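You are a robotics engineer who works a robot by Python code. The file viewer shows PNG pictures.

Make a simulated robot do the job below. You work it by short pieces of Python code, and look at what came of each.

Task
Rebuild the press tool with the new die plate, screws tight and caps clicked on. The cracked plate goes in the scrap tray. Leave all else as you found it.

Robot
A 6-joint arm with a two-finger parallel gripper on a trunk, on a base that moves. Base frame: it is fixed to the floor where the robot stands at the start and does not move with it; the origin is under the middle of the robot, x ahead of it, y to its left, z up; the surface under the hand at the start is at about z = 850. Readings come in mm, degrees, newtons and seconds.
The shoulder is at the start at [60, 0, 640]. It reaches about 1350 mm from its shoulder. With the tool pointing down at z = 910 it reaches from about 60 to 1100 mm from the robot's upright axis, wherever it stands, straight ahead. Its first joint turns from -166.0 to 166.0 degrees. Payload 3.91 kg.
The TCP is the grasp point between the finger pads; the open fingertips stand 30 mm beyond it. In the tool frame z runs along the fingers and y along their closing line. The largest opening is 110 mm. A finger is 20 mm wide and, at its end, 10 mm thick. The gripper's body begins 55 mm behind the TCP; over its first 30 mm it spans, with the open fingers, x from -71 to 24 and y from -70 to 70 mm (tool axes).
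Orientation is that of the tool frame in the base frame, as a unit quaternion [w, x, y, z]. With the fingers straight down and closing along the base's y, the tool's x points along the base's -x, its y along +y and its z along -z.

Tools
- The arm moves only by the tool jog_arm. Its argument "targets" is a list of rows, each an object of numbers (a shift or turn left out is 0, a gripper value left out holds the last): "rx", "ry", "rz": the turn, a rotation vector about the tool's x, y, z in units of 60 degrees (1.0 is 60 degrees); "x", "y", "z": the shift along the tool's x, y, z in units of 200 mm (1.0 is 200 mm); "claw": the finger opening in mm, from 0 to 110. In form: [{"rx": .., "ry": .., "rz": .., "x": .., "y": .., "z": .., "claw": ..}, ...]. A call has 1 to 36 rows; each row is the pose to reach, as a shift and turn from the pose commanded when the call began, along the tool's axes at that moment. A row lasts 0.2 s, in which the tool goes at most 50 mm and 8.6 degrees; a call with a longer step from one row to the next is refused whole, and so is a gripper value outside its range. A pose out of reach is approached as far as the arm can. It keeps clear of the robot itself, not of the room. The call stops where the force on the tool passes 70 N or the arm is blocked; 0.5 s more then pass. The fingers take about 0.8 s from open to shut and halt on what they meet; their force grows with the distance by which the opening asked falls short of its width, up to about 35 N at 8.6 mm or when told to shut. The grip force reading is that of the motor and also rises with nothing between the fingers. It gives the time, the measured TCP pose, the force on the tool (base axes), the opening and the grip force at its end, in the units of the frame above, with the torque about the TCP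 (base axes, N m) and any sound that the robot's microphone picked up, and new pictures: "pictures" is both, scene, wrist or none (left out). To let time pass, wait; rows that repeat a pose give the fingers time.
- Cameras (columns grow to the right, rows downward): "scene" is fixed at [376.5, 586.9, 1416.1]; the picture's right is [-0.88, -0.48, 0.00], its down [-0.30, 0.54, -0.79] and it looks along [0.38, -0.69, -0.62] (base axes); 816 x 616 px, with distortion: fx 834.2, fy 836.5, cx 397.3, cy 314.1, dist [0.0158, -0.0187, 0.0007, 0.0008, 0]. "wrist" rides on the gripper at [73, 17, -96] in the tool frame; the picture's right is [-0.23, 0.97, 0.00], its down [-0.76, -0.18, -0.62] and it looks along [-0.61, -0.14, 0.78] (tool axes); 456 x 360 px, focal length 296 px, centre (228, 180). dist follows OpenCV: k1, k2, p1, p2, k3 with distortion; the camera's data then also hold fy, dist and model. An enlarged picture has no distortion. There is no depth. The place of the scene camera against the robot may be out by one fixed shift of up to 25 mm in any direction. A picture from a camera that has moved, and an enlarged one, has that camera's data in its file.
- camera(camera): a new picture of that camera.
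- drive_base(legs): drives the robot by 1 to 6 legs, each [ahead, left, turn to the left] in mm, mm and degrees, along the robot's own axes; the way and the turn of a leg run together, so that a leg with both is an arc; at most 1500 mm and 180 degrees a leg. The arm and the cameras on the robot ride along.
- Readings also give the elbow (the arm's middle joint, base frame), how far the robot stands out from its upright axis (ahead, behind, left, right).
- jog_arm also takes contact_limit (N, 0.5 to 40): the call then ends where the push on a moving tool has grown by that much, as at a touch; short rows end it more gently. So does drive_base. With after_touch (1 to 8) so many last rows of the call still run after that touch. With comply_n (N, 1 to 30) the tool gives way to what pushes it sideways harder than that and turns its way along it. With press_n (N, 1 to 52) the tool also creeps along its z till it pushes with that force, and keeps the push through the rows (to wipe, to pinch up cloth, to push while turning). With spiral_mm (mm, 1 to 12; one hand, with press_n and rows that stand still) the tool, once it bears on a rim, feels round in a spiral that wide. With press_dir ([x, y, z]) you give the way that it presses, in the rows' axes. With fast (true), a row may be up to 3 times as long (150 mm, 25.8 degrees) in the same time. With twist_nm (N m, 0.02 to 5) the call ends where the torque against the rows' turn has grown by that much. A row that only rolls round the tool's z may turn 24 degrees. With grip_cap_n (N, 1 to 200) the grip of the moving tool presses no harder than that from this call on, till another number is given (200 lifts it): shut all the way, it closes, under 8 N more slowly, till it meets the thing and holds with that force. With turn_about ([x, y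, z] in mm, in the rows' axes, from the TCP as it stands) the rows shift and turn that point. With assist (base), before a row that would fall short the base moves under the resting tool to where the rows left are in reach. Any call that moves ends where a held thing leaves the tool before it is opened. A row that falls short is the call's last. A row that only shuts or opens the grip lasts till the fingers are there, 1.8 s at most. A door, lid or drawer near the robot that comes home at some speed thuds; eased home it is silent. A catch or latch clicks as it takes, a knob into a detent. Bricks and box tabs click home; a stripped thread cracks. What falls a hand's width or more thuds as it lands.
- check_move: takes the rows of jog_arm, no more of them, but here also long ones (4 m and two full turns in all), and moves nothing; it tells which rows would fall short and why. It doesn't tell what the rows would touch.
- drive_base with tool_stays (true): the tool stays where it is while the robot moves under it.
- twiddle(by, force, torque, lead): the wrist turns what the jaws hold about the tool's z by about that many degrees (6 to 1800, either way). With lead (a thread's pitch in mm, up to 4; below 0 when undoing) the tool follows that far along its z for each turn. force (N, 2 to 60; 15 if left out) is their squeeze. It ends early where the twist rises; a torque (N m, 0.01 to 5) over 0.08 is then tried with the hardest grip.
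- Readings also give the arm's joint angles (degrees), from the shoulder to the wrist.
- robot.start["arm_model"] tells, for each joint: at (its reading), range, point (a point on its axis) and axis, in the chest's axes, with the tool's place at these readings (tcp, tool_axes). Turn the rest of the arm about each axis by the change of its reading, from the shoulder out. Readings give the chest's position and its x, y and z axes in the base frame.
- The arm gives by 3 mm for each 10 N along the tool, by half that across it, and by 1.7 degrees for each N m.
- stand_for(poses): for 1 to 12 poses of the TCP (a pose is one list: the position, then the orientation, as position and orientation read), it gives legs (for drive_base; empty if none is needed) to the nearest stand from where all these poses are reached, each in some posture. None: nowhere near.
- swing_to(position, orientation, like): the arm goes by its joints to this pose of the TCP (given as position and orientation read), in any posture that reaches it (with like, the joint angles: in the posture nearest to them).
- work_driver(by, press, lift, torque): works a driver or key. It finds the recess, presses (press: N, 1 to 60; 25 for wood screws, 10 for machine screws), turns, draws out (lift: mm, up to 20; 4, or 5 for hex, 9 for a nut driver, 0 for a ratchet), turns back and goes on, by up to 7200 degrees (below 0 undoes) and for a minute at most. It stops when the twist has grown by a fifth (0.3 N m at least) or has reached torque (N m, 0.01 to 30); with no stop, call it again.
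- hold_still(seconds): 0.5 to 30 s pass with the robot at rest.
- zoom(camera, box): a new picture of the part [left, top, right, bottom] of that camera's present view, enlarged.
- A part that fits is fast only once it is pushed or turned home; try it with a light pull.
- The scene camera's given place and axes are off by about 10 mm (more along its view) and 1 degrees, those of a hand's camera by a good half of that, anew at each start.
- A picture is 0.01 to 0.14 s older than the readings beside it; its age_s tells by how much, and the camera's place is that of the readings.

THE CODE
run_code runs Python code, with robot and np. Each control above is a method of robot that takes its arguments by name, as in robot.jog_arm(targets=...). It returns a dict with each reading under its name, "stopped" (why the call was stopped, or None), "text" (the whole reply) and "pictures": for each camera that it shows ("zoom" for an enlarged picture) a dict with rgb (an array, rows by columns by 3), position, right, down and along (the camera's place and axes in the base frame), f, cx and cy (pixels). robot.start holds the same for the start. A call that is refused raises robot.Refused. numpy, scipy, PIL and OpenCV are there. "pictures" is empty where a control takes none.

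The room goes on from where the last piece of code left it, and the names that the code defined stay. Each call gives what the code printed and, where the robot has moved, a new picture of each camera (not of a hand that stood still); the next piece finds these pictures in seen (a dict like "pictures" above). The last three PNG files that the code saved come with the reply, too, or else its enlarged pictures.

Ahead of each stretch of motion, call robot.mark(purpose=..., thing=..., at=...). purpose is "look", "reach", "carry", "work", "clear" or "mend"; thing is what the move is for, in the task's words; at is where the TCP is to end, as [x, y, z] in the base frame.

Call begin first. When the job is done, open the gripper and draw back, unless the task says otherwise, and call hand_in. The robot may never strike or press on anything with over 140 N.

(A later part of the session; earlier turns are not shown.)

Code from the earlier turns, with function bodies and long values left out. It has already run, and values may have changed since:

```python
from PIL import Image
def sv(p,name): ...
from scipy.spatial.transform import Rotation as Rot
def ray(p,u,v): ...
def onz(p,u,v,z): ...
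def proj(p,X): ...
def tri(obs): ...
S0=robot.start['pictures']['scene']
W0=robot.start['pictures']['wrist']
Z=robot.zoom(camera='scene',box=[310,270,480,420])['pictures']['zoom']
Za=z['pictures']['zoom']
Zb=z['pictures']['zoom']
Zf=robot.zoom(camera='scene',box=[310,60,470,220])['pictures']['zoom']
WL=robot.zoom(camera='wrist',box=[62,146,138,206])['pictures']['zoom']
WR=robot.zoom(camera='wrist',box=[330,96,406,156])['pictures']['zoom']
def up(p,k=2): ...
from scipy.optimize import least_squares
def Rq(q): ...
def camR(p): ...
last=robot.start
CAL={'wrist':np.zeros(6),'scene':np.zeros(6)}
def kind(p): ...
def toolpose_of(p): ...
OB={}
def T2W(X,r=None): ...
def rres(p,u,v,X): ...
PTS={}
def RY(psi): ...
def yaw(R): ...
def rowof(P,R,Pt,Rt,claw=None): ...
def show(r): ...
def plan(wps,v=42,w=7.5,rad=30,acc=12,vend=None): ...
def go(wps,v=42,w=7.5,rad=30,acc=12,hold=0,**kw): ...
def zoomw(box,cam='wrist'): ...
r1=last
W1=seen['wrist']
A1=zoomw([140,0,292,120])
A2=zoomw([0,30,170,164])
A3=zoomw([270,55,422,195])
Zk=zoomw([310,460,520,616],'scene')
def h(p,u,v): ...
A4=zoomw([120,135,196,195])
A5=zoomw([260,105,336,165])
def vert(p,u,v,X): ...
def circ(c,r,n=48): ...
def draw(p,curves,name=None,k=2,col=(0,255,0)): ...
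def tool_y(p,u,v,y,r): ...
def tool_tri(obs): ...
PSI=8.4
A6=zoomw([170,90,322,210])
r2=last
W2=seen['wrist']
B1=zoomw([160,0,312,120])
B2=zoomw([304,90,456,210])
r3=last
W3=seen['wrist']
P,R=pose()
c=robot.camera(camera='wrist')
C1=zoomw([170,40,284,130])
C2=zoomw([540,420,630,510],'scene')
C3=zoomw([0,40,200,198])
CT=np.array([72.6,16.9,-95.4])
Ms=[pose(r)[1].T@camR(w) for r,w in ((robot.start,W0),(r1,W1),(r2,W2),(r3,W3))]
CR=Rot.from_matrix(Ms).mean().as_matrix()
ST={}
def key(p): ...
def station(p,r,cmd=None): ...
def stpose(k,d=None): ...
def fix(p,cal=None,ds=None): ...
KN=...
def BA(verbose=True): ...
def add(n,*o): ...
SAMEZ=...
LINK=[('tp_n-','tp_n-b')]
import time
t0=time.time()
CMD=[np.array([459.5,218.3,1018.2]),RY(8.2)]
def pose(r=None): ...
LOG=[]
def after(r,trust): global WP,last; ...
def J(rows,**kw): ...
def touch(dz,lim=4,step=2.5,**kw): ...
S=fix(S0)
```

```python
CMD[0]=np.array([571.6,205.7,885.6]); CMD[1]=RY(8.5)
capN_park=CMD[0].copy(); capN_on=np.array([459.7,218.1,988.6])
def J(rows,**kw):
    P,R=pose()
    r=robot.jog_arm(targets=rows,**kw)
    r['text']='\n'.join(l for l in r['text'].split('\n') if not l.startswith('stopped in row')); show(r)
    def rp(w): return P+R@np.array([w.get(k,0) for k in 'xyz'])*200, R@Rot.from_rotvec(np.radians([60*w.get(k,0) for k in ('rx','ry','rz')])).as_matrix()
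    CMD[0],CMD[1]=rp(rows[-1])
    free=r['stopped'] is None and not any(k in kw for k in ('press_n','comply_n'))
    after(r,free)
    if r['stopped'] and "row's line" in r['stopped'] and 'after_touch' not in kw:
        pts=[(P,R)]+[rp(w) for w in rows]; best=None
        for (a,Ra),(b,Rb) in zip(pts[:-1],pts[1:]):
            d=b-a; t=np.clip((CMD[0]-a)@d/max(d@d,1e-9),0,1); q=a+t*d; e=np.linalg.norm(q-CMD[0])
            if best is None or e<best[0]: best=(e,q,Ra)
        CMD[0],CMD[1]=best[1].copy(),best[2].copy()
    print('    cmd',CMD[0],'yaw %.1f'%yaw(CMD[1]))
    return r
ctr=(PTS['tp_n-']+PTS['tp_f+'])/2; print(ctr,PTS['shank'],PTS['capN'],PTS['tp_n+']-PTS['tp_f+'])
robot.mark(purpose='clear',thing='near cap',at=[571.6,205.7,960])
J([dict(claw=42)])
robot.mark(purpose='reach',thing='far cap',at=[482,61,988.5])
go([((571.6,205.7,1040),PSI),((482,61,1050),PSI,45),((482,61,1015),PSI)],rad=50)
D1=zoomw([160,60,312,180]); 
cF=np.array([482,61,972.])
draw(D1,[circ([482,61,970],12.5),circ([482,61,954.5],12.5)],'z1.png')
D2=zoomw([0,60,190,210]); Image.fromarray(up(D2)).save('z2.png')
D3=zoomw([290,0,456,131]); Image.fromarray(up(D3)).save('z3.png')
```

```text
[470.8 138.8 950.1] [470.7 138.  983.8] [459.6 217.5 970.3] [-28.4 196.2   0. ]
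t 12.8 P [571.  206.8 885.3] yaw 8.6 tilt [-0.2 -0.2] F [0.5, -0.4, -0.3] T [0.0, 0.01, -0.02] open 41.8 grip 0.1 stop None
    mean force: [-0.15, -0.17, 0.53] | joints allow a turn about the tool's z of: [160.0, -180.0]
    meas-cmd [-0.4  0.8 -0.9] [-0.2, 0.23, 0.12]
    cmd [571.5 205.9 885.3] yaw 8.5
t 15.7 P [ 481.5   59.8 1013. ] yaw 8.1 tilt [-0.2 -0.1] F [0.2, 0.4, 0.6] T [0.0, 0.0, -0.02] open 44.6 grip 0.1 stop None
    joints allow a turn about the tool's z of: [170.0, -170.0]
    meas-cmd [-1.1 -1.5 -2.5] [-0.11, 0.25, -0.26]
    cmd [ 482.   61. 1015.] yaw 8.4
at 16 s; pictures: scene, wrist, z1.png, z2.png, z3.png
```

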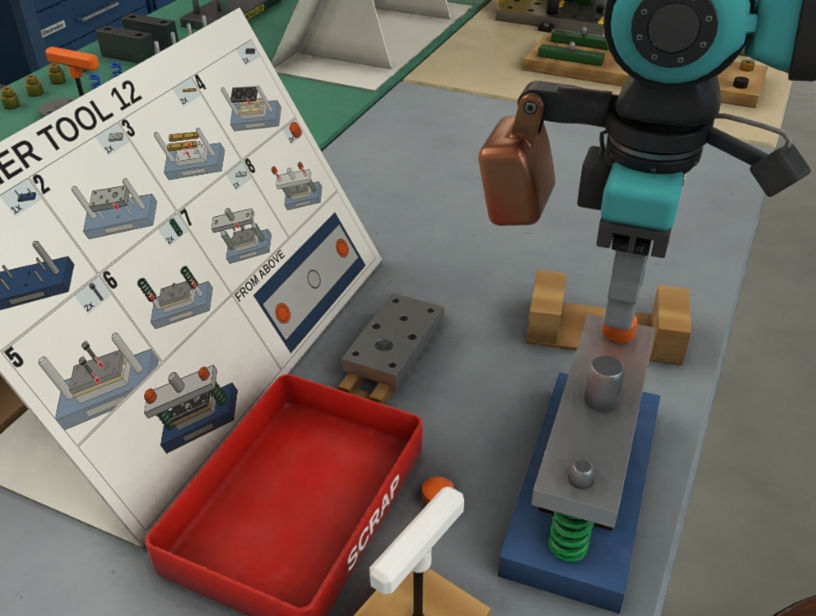

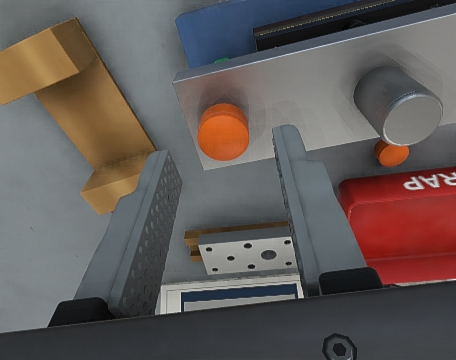

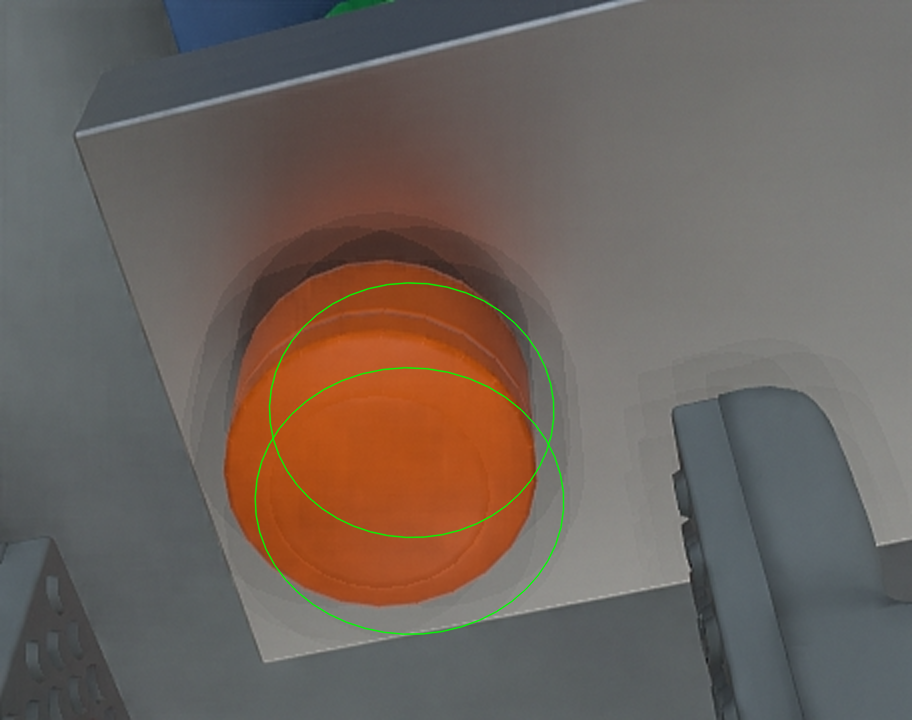

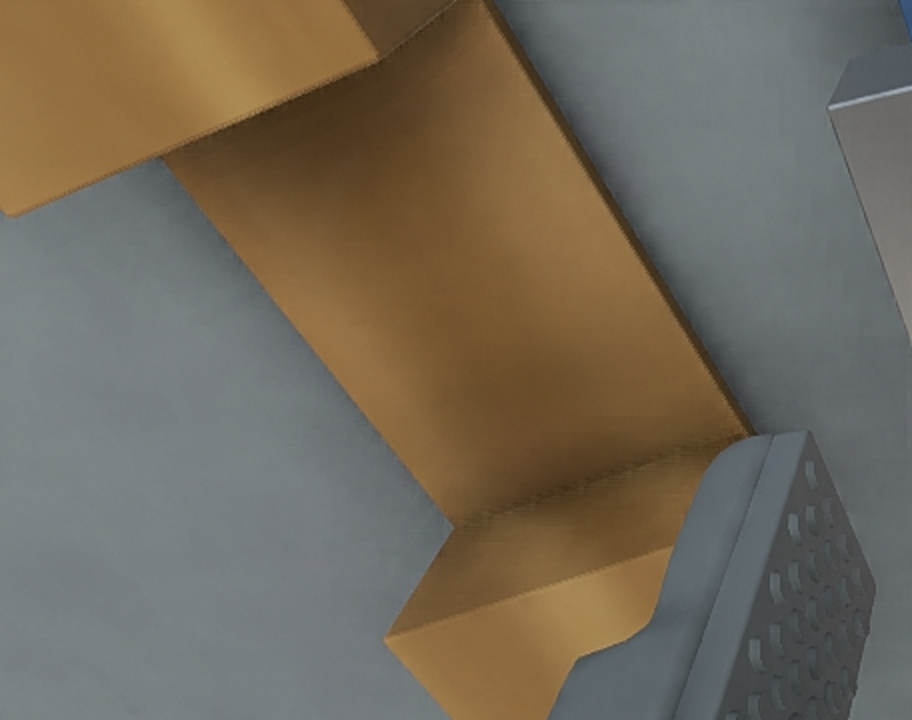

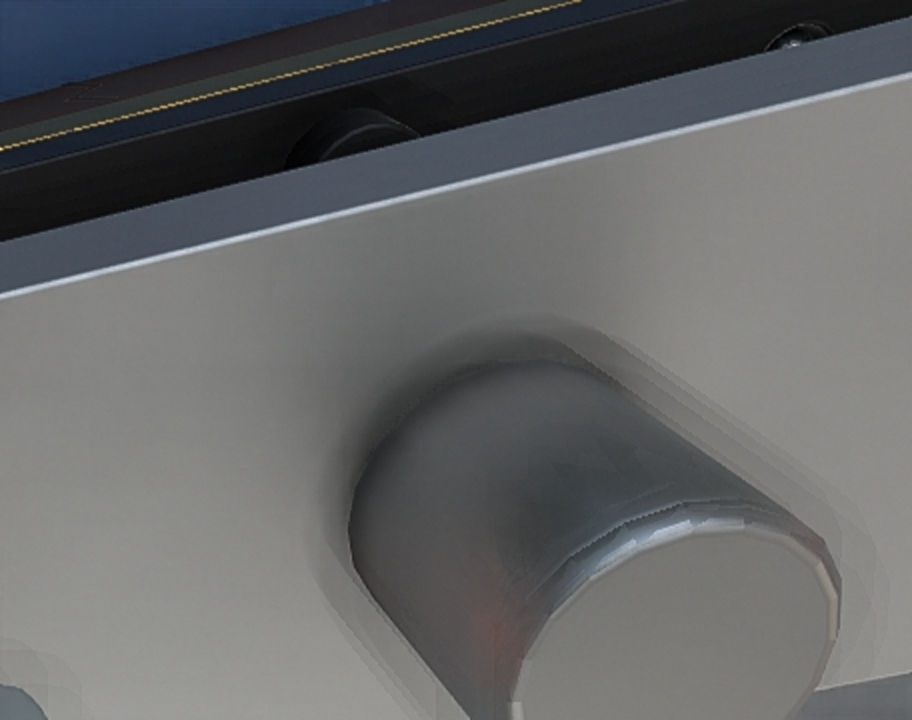

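```python
r4=last;W4=WP
D4=zoomw([190,205,304,295]); Image.fromarray(up(D4)).save('z1.png')
D5=zoomw([160,0,312,120]); Image.fromarray(up(D5)).save('z2.png')
add('tp_f+',h(D1,263,661)); add('tp_f-',h(D1,76,136),(Zb,581,260)); add('capF',h(D1,380,491),(Zb,449,217))
add('rest_-i+',h(D2,380,60),(Zb,595,264)); add('rest_-i-',h(D2,14,217),(Zb,595,97)); add('rest_+i-',h(D2,385,638),(Zb,241,51))
SAMEZ[0].append('tp_f-'); SAMEZ+=[['rest_-i+','rest_-i-','rest_+i-'],['capN','capF']]
BA()
```

```text
wrist [ 4.   -8.38 11.17  0.52 -0.94  0.08] [0.55 0.5  0.58 0.18 0.18 0.14]
scene [-14.3   27.34   9.38  -0.33  -0.41   0.81] [1.97 1.72 1.62 0.14 0.16 0.14]
[ 456.43  231.15 1084.97] [-0.62 -0.57 -0.31 -0.    0.04 -0.01]
[ 458.9   218.77 1017.28] [-0.11  0.01  0.17 -0.02 -0.01  0.01]
[458.9  217.78 989.12] [ 0.24 -0.05 -0.2   0.02  0.01 -0.  ]
[ 480.9    59.5  1012.52] [ 0.34  0.22  0.69 -0.   -0.   -0.04]
[ 709.03   18.06 1058.01] [ 0.08  0.32 -0.24 -0.01 -0.02  0.  ]
kn0  [ 0.  -0.2]
kn1  [0.3 0.2]
kn2  [-0.3 -0.5]
kn3  [-0.2 -0. ]
kn4  [-0.4 -0.3]
kn5  [-0.5 -0.1]
kn6  [ 0.9 -0.6]
kn7  [ 0.6 -0.4]
kn8  [0.7 0.2]
kn9  [-0.8 -0.2]
new_c-- [671.5  20.  879.2] [-0.1  0.2  0.   0.1]
new_c+- [709.6  22.  879.1] [-0.2 -0.  -0.1  0.1]
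new_small [689.4  42.8 879.1] [0.1 0.2 0.1 0. ]
new_scr+ [706.9  65.9 879.1] [ 0.  0.  0. -0.]
new_c++ [704.5 109.7 879. ] [ 0.1 -0.1 -0.  -0.1]
new_corner+- [719.   11.7 878.6] [-0.2 -0.3 -0.1 -0. ]
new_corner++ [712.6 120.9 879. ] [ 0.1 -0.1 -0.  -0.1]
sh_c1 [793.6 -15.  894.5] [0.2 0.6 0.2 0.1]
sh_c2 [787.6 105.3 893.3] [-0. -0. -0. -0.]
sh_c3 [790.8  45.1 893.9] [0.1 0.3 0.1 0.1]
sh_b1 [778.6 -35.2 864.5] [-0. -0. -0. -0.]
sh_b2 [769.  123.7 864.6] [-0.1 -0.2 -0.1 -0. ]
tp_n- [429.5 233.  948.6] [ 0.  -0.1 -0.1 -0.  -0.   0.1  0.2 -0.1]
tp_n-b [429.4 233.2 933.5] [ 0.1 -0.1 -0.2 -0.1 -0.2  0.  -0.1 -0.1]
tp_n+ [484.4 240.7 948.6] [-0.   0.   0.   0.1]
tp_f+ [512.3  43.  948.6] [ 0.2 -0.1  0.1 -0.1 -0.   0.1]
b_n+ [500.5 248.  873.7] [-0.1 -0.1 -0.1  0.1 -0.  -0. ]
b_f- [441.5  29.2 873.6] [ 0.1  0.   0.  -0. ]
die_n-b [436.  188.5 873.6] [-0.  -0.1 -0.  -0.   0.1 -0.1 -0.1  0.1]
shank [471.  137.1 982.4] [ 0.  -0.1 -0.   0.  -0.   0. ]
kb1 [486.9 298.5 888. ] [ 0.1 -0.1 -0.  -0.  -0.  -0. ]
khole [527.4 327.7 888. ] [ 0.  -0.2 -0.   0.1]
capN [460.1 217.  968.2] [-0.2  0.4  0.1  0.6]
b_n- [412.3 235.7 873.6] [ 0.1  0.1  0.1 -0. ]
kb2 [498.1 367.1 888. ] [-0. -0.  0.  0.]
kb1b [487.3 298.6 849.5] [ 0.1 -0.  -0.2  0. ]
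kb3b [555.7 287.2 849.6] [ 0.  -0.1 -0.   0.1]
str_f- [451.1  80.2 906.5] [ 0.  0. -0. -0.]
tp_f- [457.4  35.5 948.6] [0.  0.1 0.1 0. ]
capF [482.2  58.9 968. ] [ 0.1  0.1  0.1 -0. ]
rest_-i+ [464.  -41.2 889.5] [ 0.2 -0.2 -0.  -0.3]
rest_-i- [ 481.7 -108.3  889.6] [-0.2 -0.2 -0.1  0. ]
rest_+i- [569.9 -85.7 889.6] [-0.3  0.2 -0.   0.2]
at 16 s; pictures: z1.png, z2.png
```

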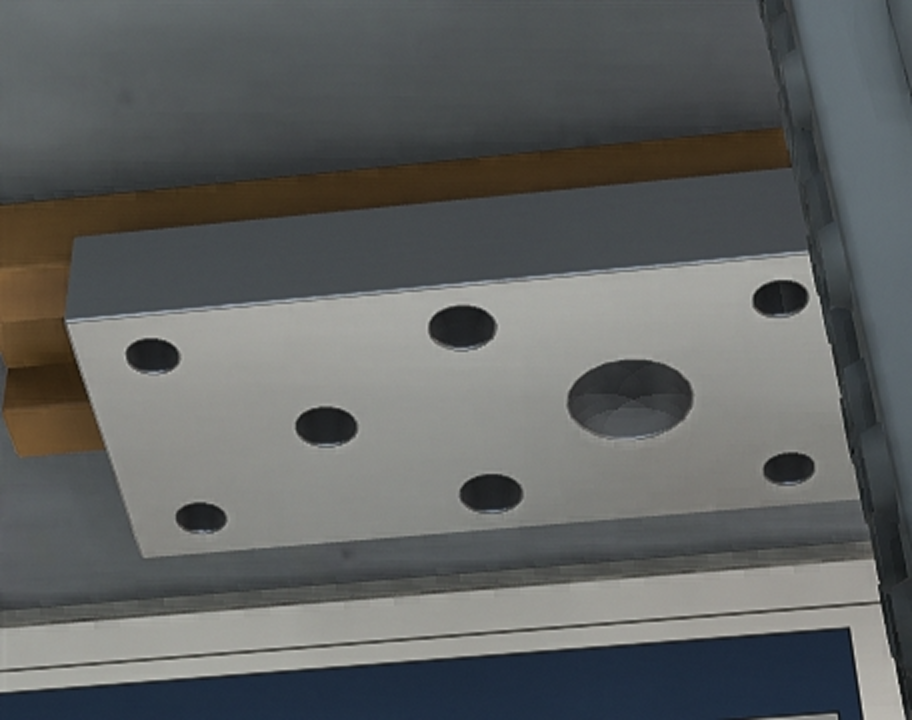

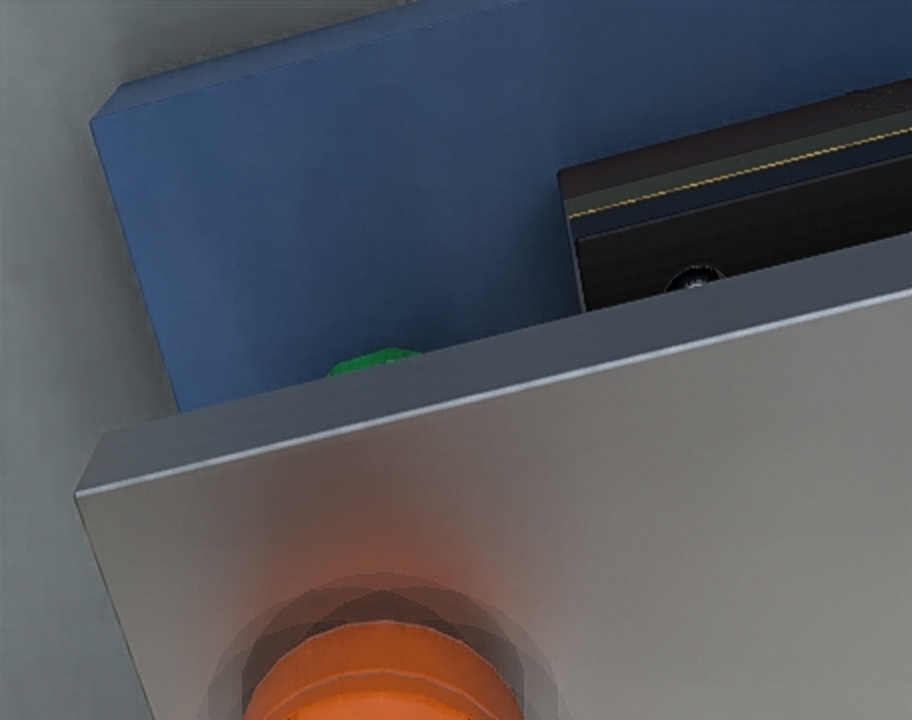

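```python
add('new_c--',h(D4,152,356)); add('new_c+-',h(D4,201,518)); add('new_small',h(D4,326,426)); add('new_scr+',h(D4,491,493)); add('new_c++',h(D4,789,468))
add('new_scr-',h(D4,462,327),(Z,477,271)); add('new_big',h(D4,630,399),(Z,363,305)); add('new_c-+',h(D4,780,298),(Z,397,387)); add('new_corner+-',h(D4,143,557)); add('new_corner--',h(D4,66,321),(Z,604,148))
SAMEZ[3]+=['new_scr-','new_big','new_c-+','new_corner+-','new_corner--']
add('b_f-',h(D5,90,123)); add('str_f-',h(D5,578,239)); add('die_f-b',h(D5,559,171),h(C3,217,182)); SAMEZ[1].append('die_f-b')
BA(False)
for k in PTS:
    if not k.startswith(('sh_','kb')): print(k,PTS[k])
CMD[0]=stpose(key(W4))[0]*0.6+CMD[0]*0.4
cF=PTS['capF']; tgt=np.array([cF[0],cF[1],985.5])
robot.mark(purpose='reach',thing='far cap',at=list(tgt))
go([(tgt+[0,0,14],PSI,40),(tgt,PSI,40)],v=12,acc=6)
J([dict(claw=0)])
capF_on=pose()[0]; E1=zoomw([170,90,322,210]); Image.fromarray(up(E1)).save('z1.png')
```

```text
wrist [ 4.04 -8.17 11.21  0.61 -0.95  0.05] [0.48 0.42 0.57 0.15 0.15 0.11]
scene [-14.53  27.18   9.28  -0.35  -0.39   0.79] [1.48 1.44 1.37 0.12 0.12 0.13]
new_c-- [671.4  19.8 879.1]
new_c+- [709.5  21.9 879.1]
new_small [689.3  42.7 879. ]
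new_scr+ [706.8  65.8 879. ]
new_c++ [704.4 109.7 879. ]
new_corner+- [718.7  11.8 879. ]
new_corner++ [712.5 120.8 878.9]
tp_n- [429.4 233.  948.8]
tp_n-b [429.3 233.2 933.6]
tp_n+ [484.3 240.7 948.8]
tp_f+ [512.1  43.2 948.8]
b_n+ [500.4 247.9 873.5]
b_f- [441.3  28.5 873.3]
die_n-b [435.9 188.4 873.5]
shank [470.9 137.2 982.6]
khole [527.2 327.6 887.9]
capN [460.  217.1 968.4]
b_n- [412.1 235.6 873.4]
str_f- [450.9  80.3 906.7]
tp_f- [457.2  35.7 948.8]
capF [482.1  59.1 968.3]
rest_-i+ [463.7 -40.8 889.9]
rest_-i- [ 481.4 -107.8  890. ]
rest_+i- [569.6 -85.1 890. ]
new_scr- [669.2  63.7 879. ]
new_big [686.7  86.7 879. ]
new_c-+ [666.4 107.6 879. ]
new_corner-- [663.3   8.6 879.1]
die_f-b [451.   80.1 873.5]
t 16.8 P [482.5  58.8 984.5] yaw 8.1 tilt [0.2 0.1] F [-0.5, -0.2, -0.1] T [0.02, 0.03, -0.02] open 40.3 grip 0.1 stop None
    joints allow a turn about the tool's z of: [170.0, -170.0]
    meas-cmd [ 0.3 -0.7 -0.8] [0.12, -0.11, -0.26]
    cmd [482.2  58.9 985.3] yaw 8.3
t 17.4 P [481.9  59.7 986. ] yaw 8.1 tilt [0.1 0.1] F [-1.0, 4.1, 1.0] T [0.0, -0.04, 0.02] open 25.1 grip 34.6 stop None
    mean force: [-0.32, 1.8, -0.25] | joints allow a turn about the tool's z of: [170.0, -170.0]
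    meas-cmd [-0.3  0.7 -0.1] [0.13, -0.04, -0.18]
    cmd [482.2  58.9 985.3] yaw 8.3
at 17 s; pictures: scene, wrist, z1.png
```

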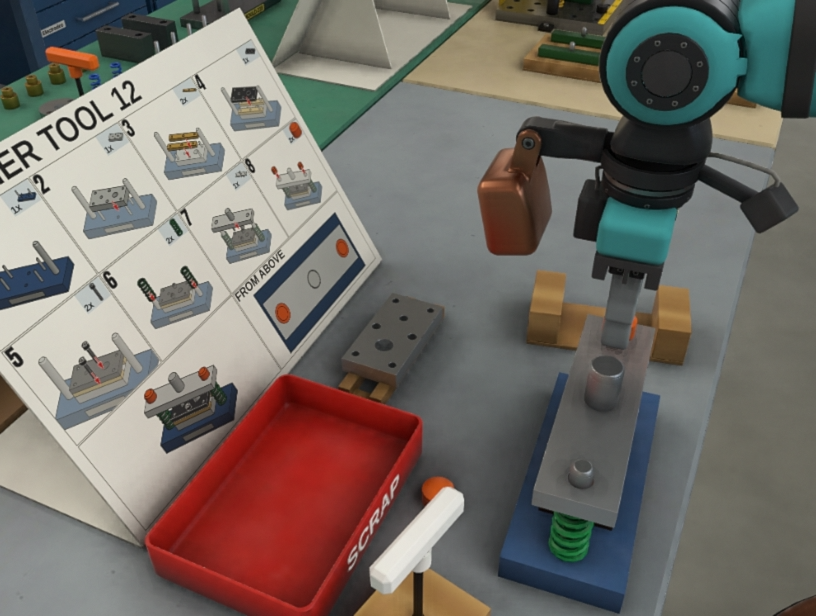

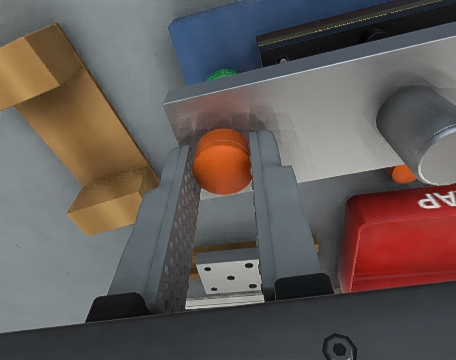

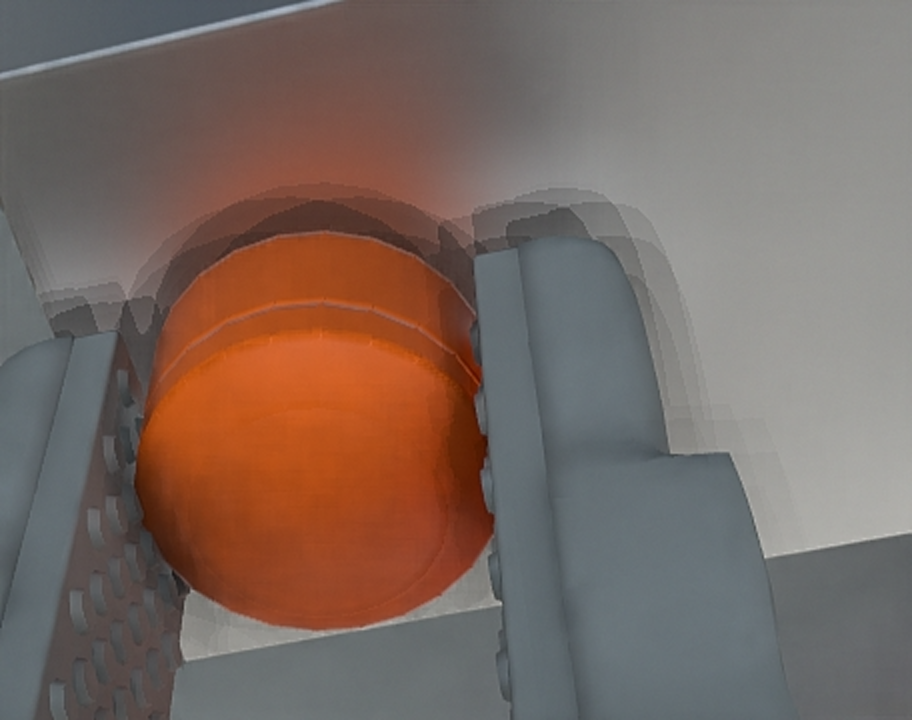

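```python
robot.mark(purpose='work',thing='far cap',at=list(capF_on+[0,0,30]))
r=J([dict(z=-d/200) for d in (1.5,4,7,11,16,23,30)])
assert r['opening']>22
E2=zoomw([170,40,284,130]); Image.fromarray(up(E2)).save('z1.png')
robot.mark(purpose='carry',thing='far cap',at=[578,158,882])
go([((578,110,1022),PSI),((578,158,985),PSI),((578,158,890),PSI)],rad=45)
touch(14,4,2)
capF_park=pose()[0]
```

```text
t 19.2 P [ 482.1   59.4 1014.5] yaw 8.1 tilt [0.1 0.1] F [0.6, -0.1, -0.2] T [0.0, 0.0, 0.0] open 25.1 grip 35.1 stop None
    joints allow a turn about the tool's z of: [170.0, -170.0] | heard: pop
    meas-cmd [-0.8  0.4 -0.9] [0.13, 0.02, -0.13]
    cmd [ 481.9   59.  1015. ] yaw 8.3
t 21.7 P [580.2 158.2 890.4] yaw 8.5 tilt [-0.1 -0. ] F [-0.3, -1.2, -0.4] T [0.01, -0.01, 0.03] open 25.1 grip 34.8 stop None
    joints allow a turn about the tool's z of: [160.0, -180.0]
    meas-cmd [ 1.   1.  -0.2] [-0.0, 0.11, 0.16]
    cmd [578.3 158.3 889.9] yaw 8.4
t 23.6 P [579.3 158.  880.3] yaw 8.5 tilt [0. 0.] F [-0.3, -0.3, 1.4] T [-0.01, -0.01, 0.0] open 25.1 grip 35.4 stop stopped in row 7: the force on the tool changed by as much as was asked; the commanded pose now lies on the row's line, as far along as the tool got
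    joints allow a turn about the tool's z of: [160.0, -180.0]
    cmd [578.3 158.3 879.9] yaw 8.4
at 24 s; pictures: scene, wrist, z1.png
```

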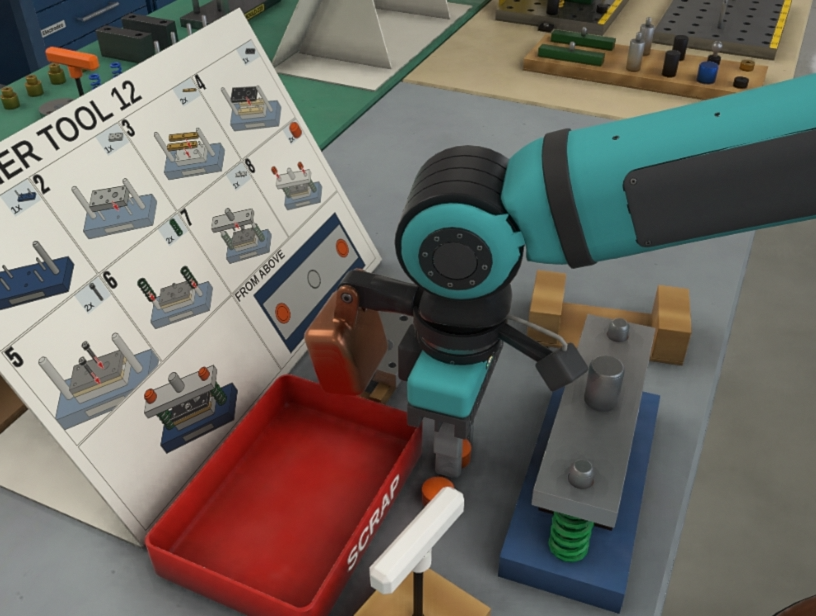

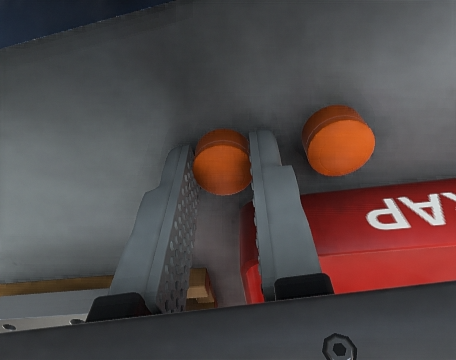

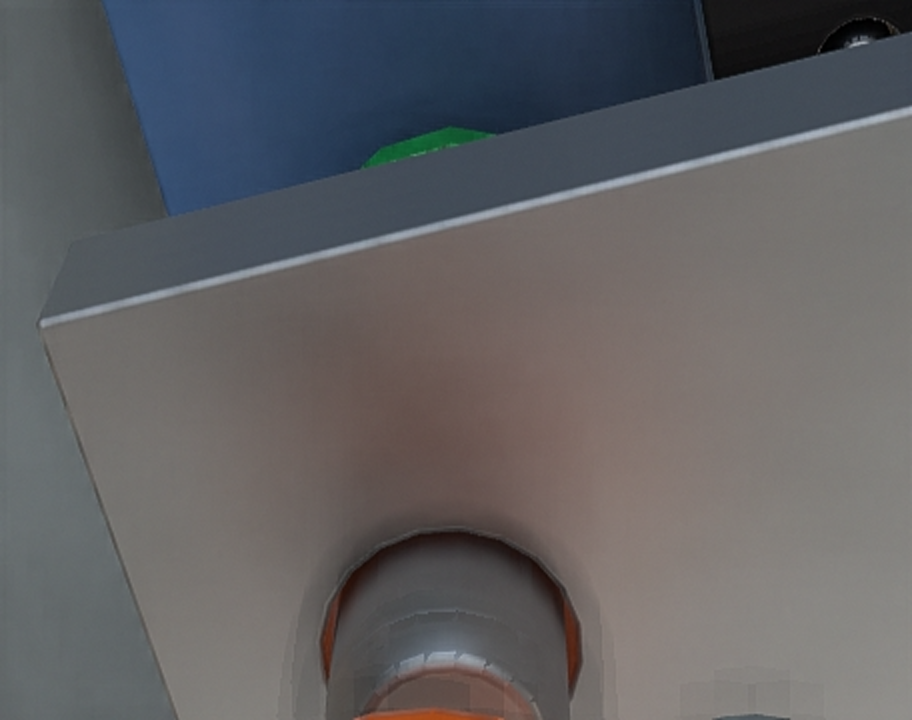

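```python
robot.mark(purpose='clear',thing='far cap',at=[578.3,158.3,960])
J([dict(claw=40)])
PSI=8.1
tp=np.array([471.0,137.9,983.])
robot.mark(purpose='reach',thing='top plate',at=list(tp))
go([((578.3,158.3,1045),PSI),((tp[0],tp[1],1050),PSI,44),(tp+[0,0,32],PSI,None,20),(tp,PSI,None,12)],rad=40)
F1=zoomw([150,90,302,210]); draw(F1,[circ([*tp[:2],981],12),circ([*tp[:2],949],12)],'z1.png')
```

```text
t 24.2 P [579.3 157.9 880. ] yaw 8.5 tilt [-0.1 -0. ] F [0.5, 0.0, -0.1] T [0.0, 0.03, 0.03] open 40.0 grip 0.1 stop None
    mean force: [-0.33, -0.07, 0.58] | joints allow a turn about the tool's z of: [160.0, -180.0]
    meas-cmd [ 0.6 -0.7 -0.3] [0.04, 0.09, 0.12]
    cmd [578.5 158.1 879.9] yaw 8.5
t 27.5 P [470.  137.7 983.9] yaw 8.0 tilt [0. 0.] F [-0.6, -0.3, -0.7] T [0.0, 0.0, -0.02] open 44.0 grip 0.1 stop None
    joints allow a turn about the tool's z of: [160.0, -180.0]
    meas-cmd [-0.9  0.2  0.7] [0.03, 0.06, -0.09]
    cmd [470.7 138.  983.2] yaw 8.1
at 27 s; pictures: scene, wrist, z1.png
```

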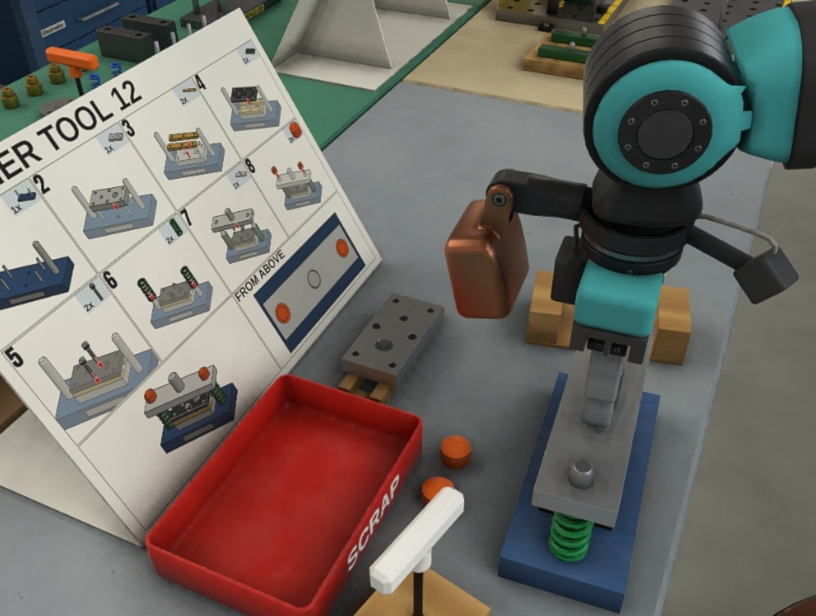

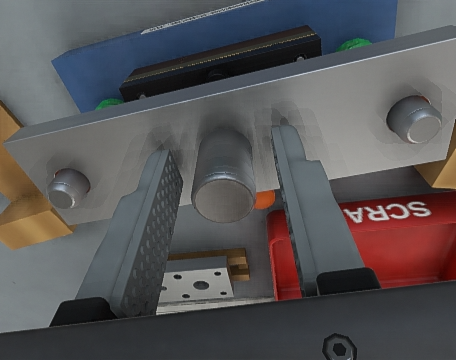

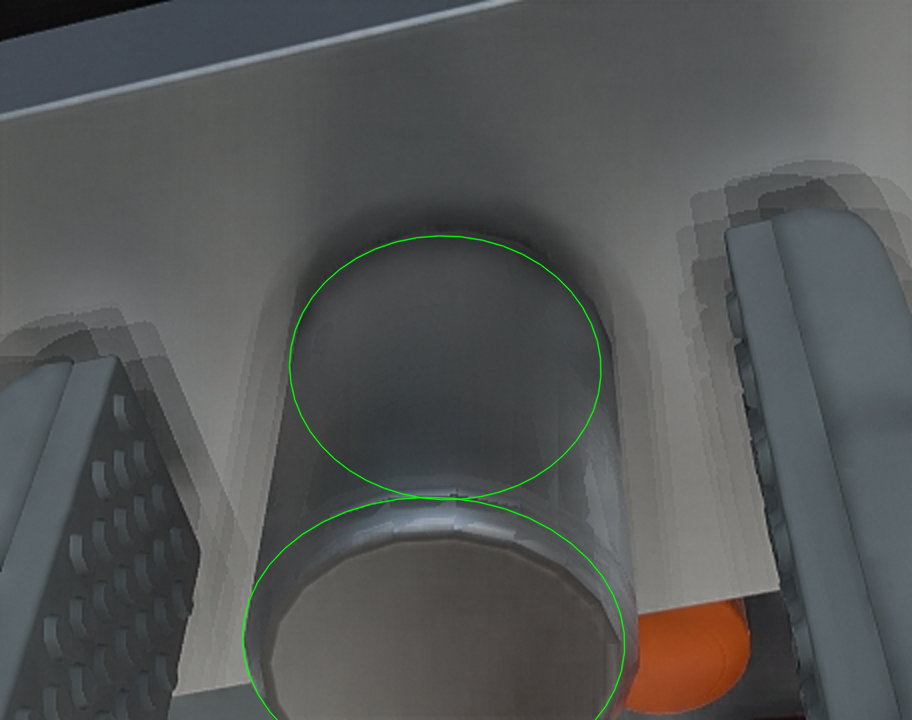

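```python
J([dict(claw=0)])
tp_on=pose()[0]; r_tp=last; W_tp=WP
G1=zoomw([0,120,140,230]); G2=zoomw([330,40,456,160]); G3=zoomw([90,10,350,130])
Image.fromarray(up(G1)).save('z1.png');Image.fromarray(up(G2)).save('z2.png')
robot.mark(purpose='carry',thing='top plate',at=[516.7,-63,940])
r=J([dict(z=-d/200) for d in (2,5,9,13,18,24,30,36)],contact_limit=25)
```

```text
t 28.0 P [470.  137.7 983.9] yaw 8.0 tilt [0. 0.] F [-0.2, 1.1, -0.3] T [-0.18, -0.04, -0.02] open 24.8 grip 34.8 stop None
    mean force: [0.12, 1.16, 0.05] | joints allow a turn about the tool's z of: [160.0, -180.0]
    meas-cmd [-0.7  0.2  0.5] [0.03, 0.05, -0.06]
    cmd [470.5 138.  983.3] yaw 8.1
t 30.2 P [ 471.6  138.3 1020.7] yaw 8.0 tilt [0. 0.] F [-0.7, 0.6, -6.7] T [-0.01, -0.01, -0.02] open 24.8 grip 34.9 stop None
    joints allow a turn about the tool's z of: [160.0, -180.0]
    meas-cmd [0.3 0.3 0.4] [0.01, 0.08, -0.06]
    cmd [ 470.5  138.  1019.3] yaw 8.1
at 30 s; pictures: scene, wrist, z1.png, z2.png
```

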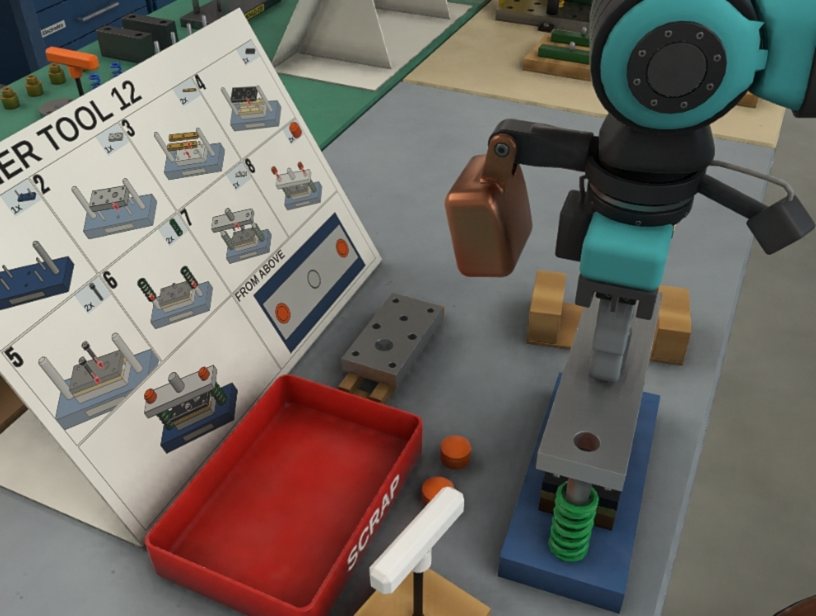

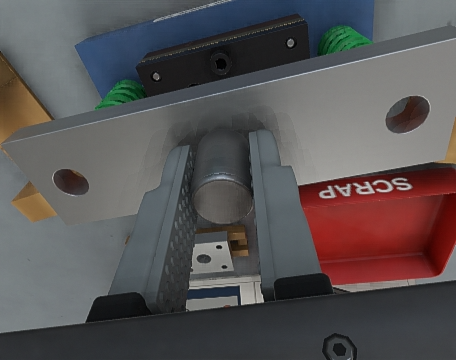

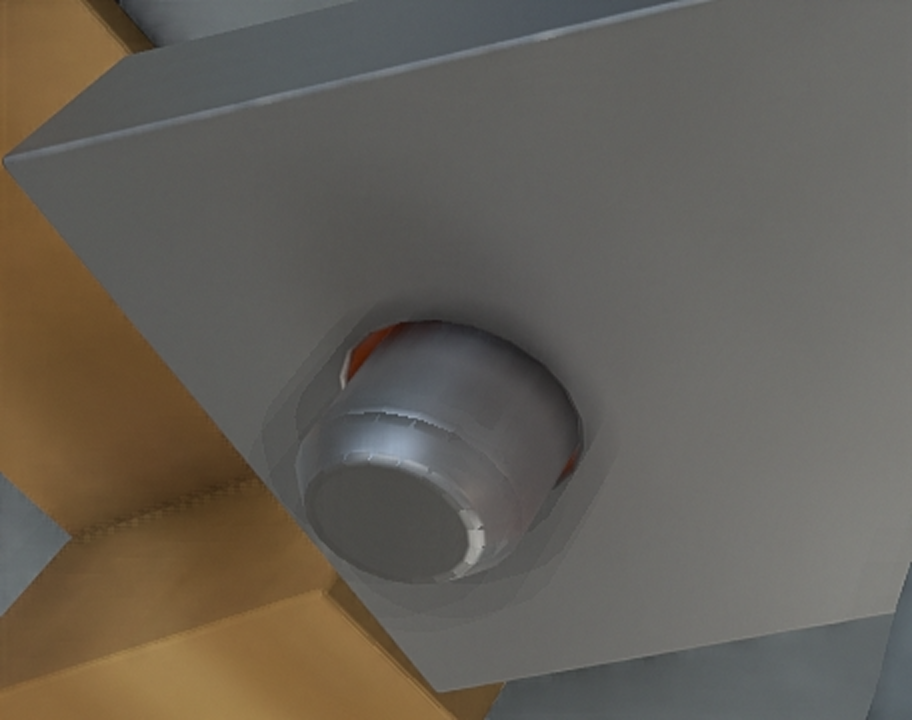

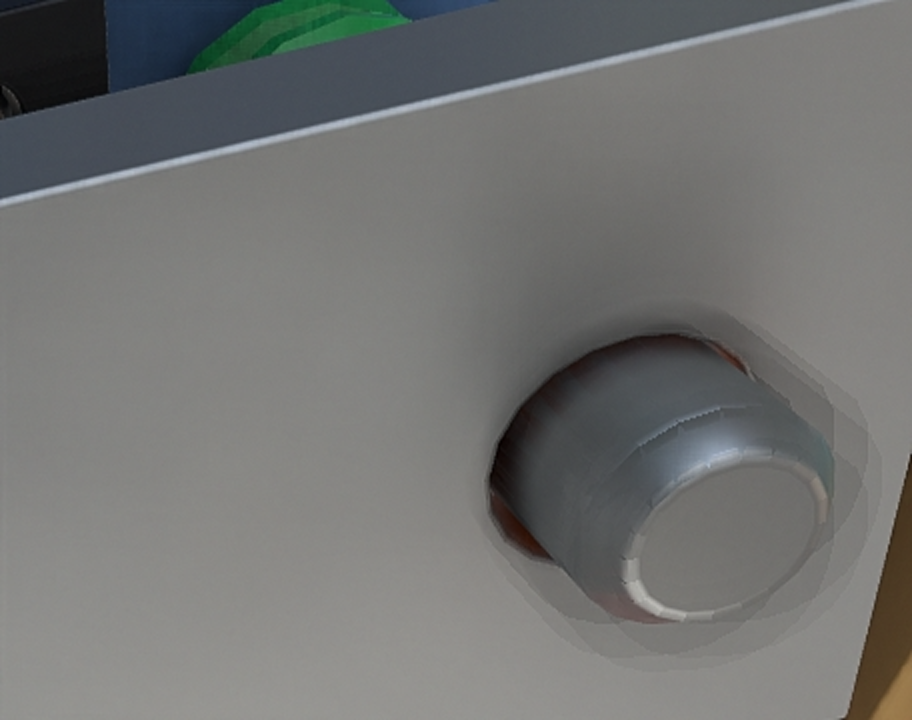

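```python
r_tph=last; W_tph=WP
H1=zoomw([0,120,140,230]); H2=zoomw([330,40,456,160]); H3=zoomw([120,0,330,110]); Image.fromarray(up(H3)).save('z1.png')
Hs=zoomw([520,380,660,580],'scene'); sv(Hs,'z2.png')
rest=np.array([516.7,-63.0]); PSR=14.6-90
go([((470.5,138,1070),PSI),((505,10,1070),-50),((rest[0],rest[1],1040),PSR),((rest[0],rest[1],985),PSR)],rad=30,v=36,w=7)
sv(zoomw([480,200,760,400],'scene'),'z3.png')
```

```text
t 34.3 P [518.4 -63.  985.3] yaw -75.3 tilt [-0.  -0.3] F [-0.2, -0.4, -6.3] T [-0.04, -0.03, 0.0] open 24.8 grip 35.3 stop None
    joints allow a turn about the tool's z of: [100.0, -240.0]
    meas-cmd [0.7 0.2 0.1] [-0.19, 0.04, 0.08]
    cmd [516.7 -63.  985. ] yaw -75.4
at 34 s; pictures: scene, wrist, z1.png, z2.png, z3.png
```

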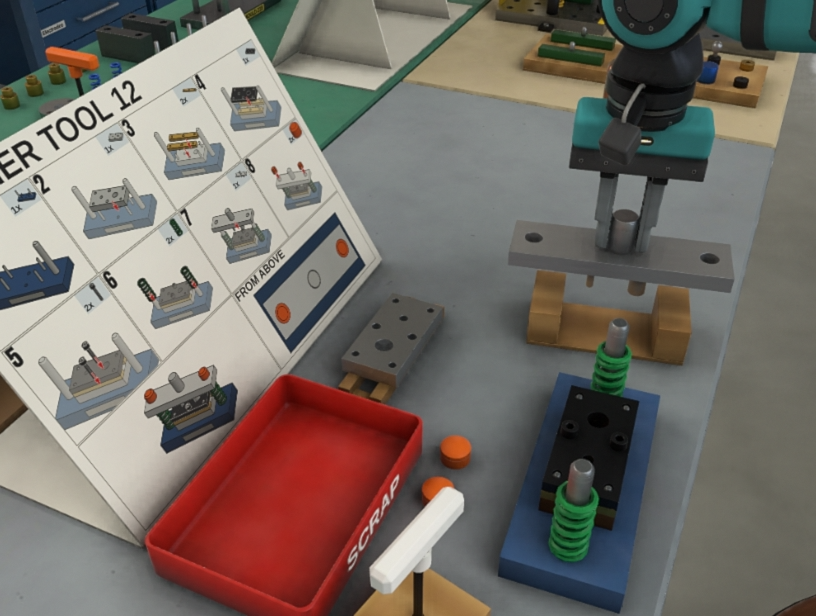

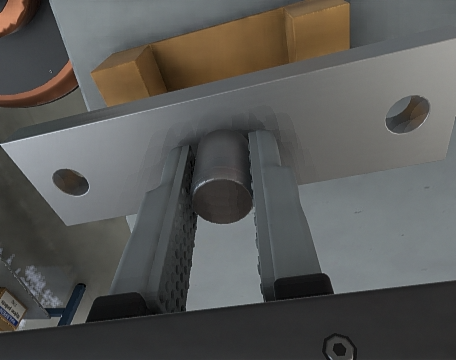

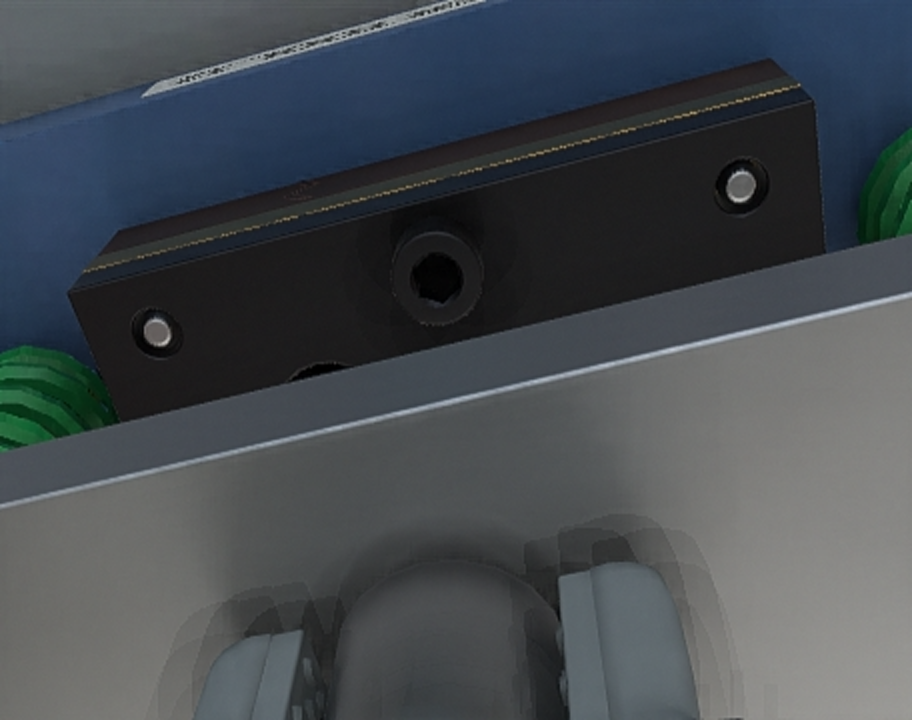

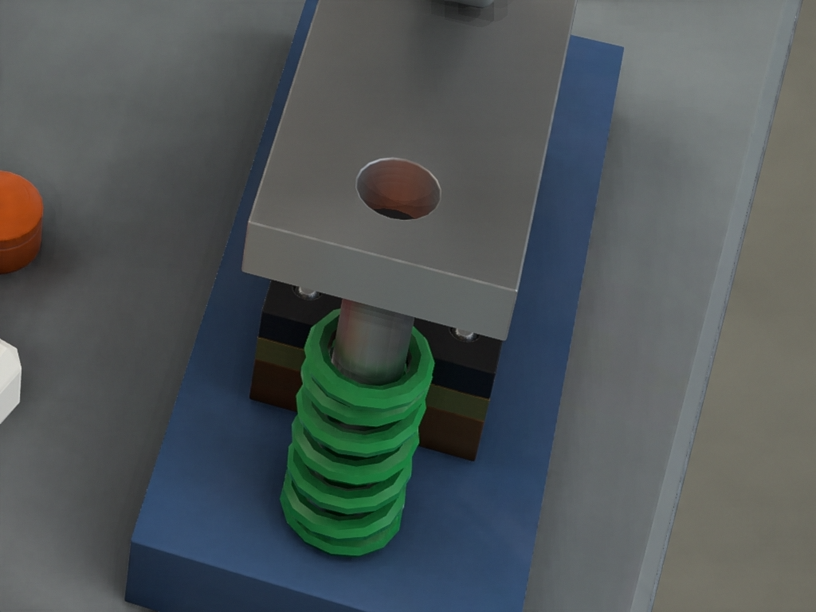

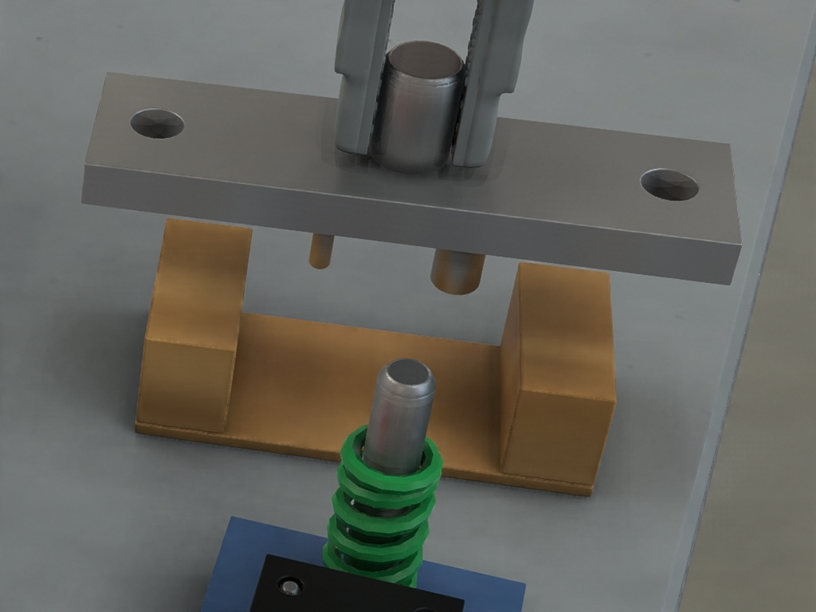

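```python
r5=last;W5=WP
I1=zoomw([80,20,194,110]); I2=zoomw([260,0,374,90]); Image.fromarray(up(I1)).save('z1.png');Image.fromarray(up(I2)).save('z2.png')
I3=zoomw([570,140,690,270],'scene')
go([((rest[0],rest[1],947),PSR)],v=20,acc=8)
touch(14,7,2)
tp_park=pose()
Sp=zoomw([530,370,660,540],'scene'); sv(Sp,'z3.png')
```

```text
t 35.4 P [517.  -62.5 949.1] yaw -75.3 tilt [ 0.  -0.2] F [-0.9, -0.5, -6.7] T [-0.01, 0.01, 0.0] open 24.8 grip 35.3 stop None
    joints allow a turn about the tool's z of: [100.0, -240.0]
    meas-cmd [0.5 0.1 1.3] [-0.14, -0.01, 0.12]
    cmd [516.7 -63.  947. ] yaw -75.4
t 37.2 P [518.4 -63.8 941.2] yaw -75.3 tilt [0. 0.] F [-0.1, -0.6, -4.7] T [-0.02, 0.18, 0.05] open 24.8 grip 34.6 stop stopped in row 7: the force on the tool changed by as much as was asked; the commanded pose now lies on the row's line, as far along as the tool got
    joints allow a turn about the tool's z of: [100.0, -240.0]
    cmd [516.7 -63.  941.3] yaw -75.4
at 37 s; pictures: scene, wrist, z1.png, z2.png, z3.png
```

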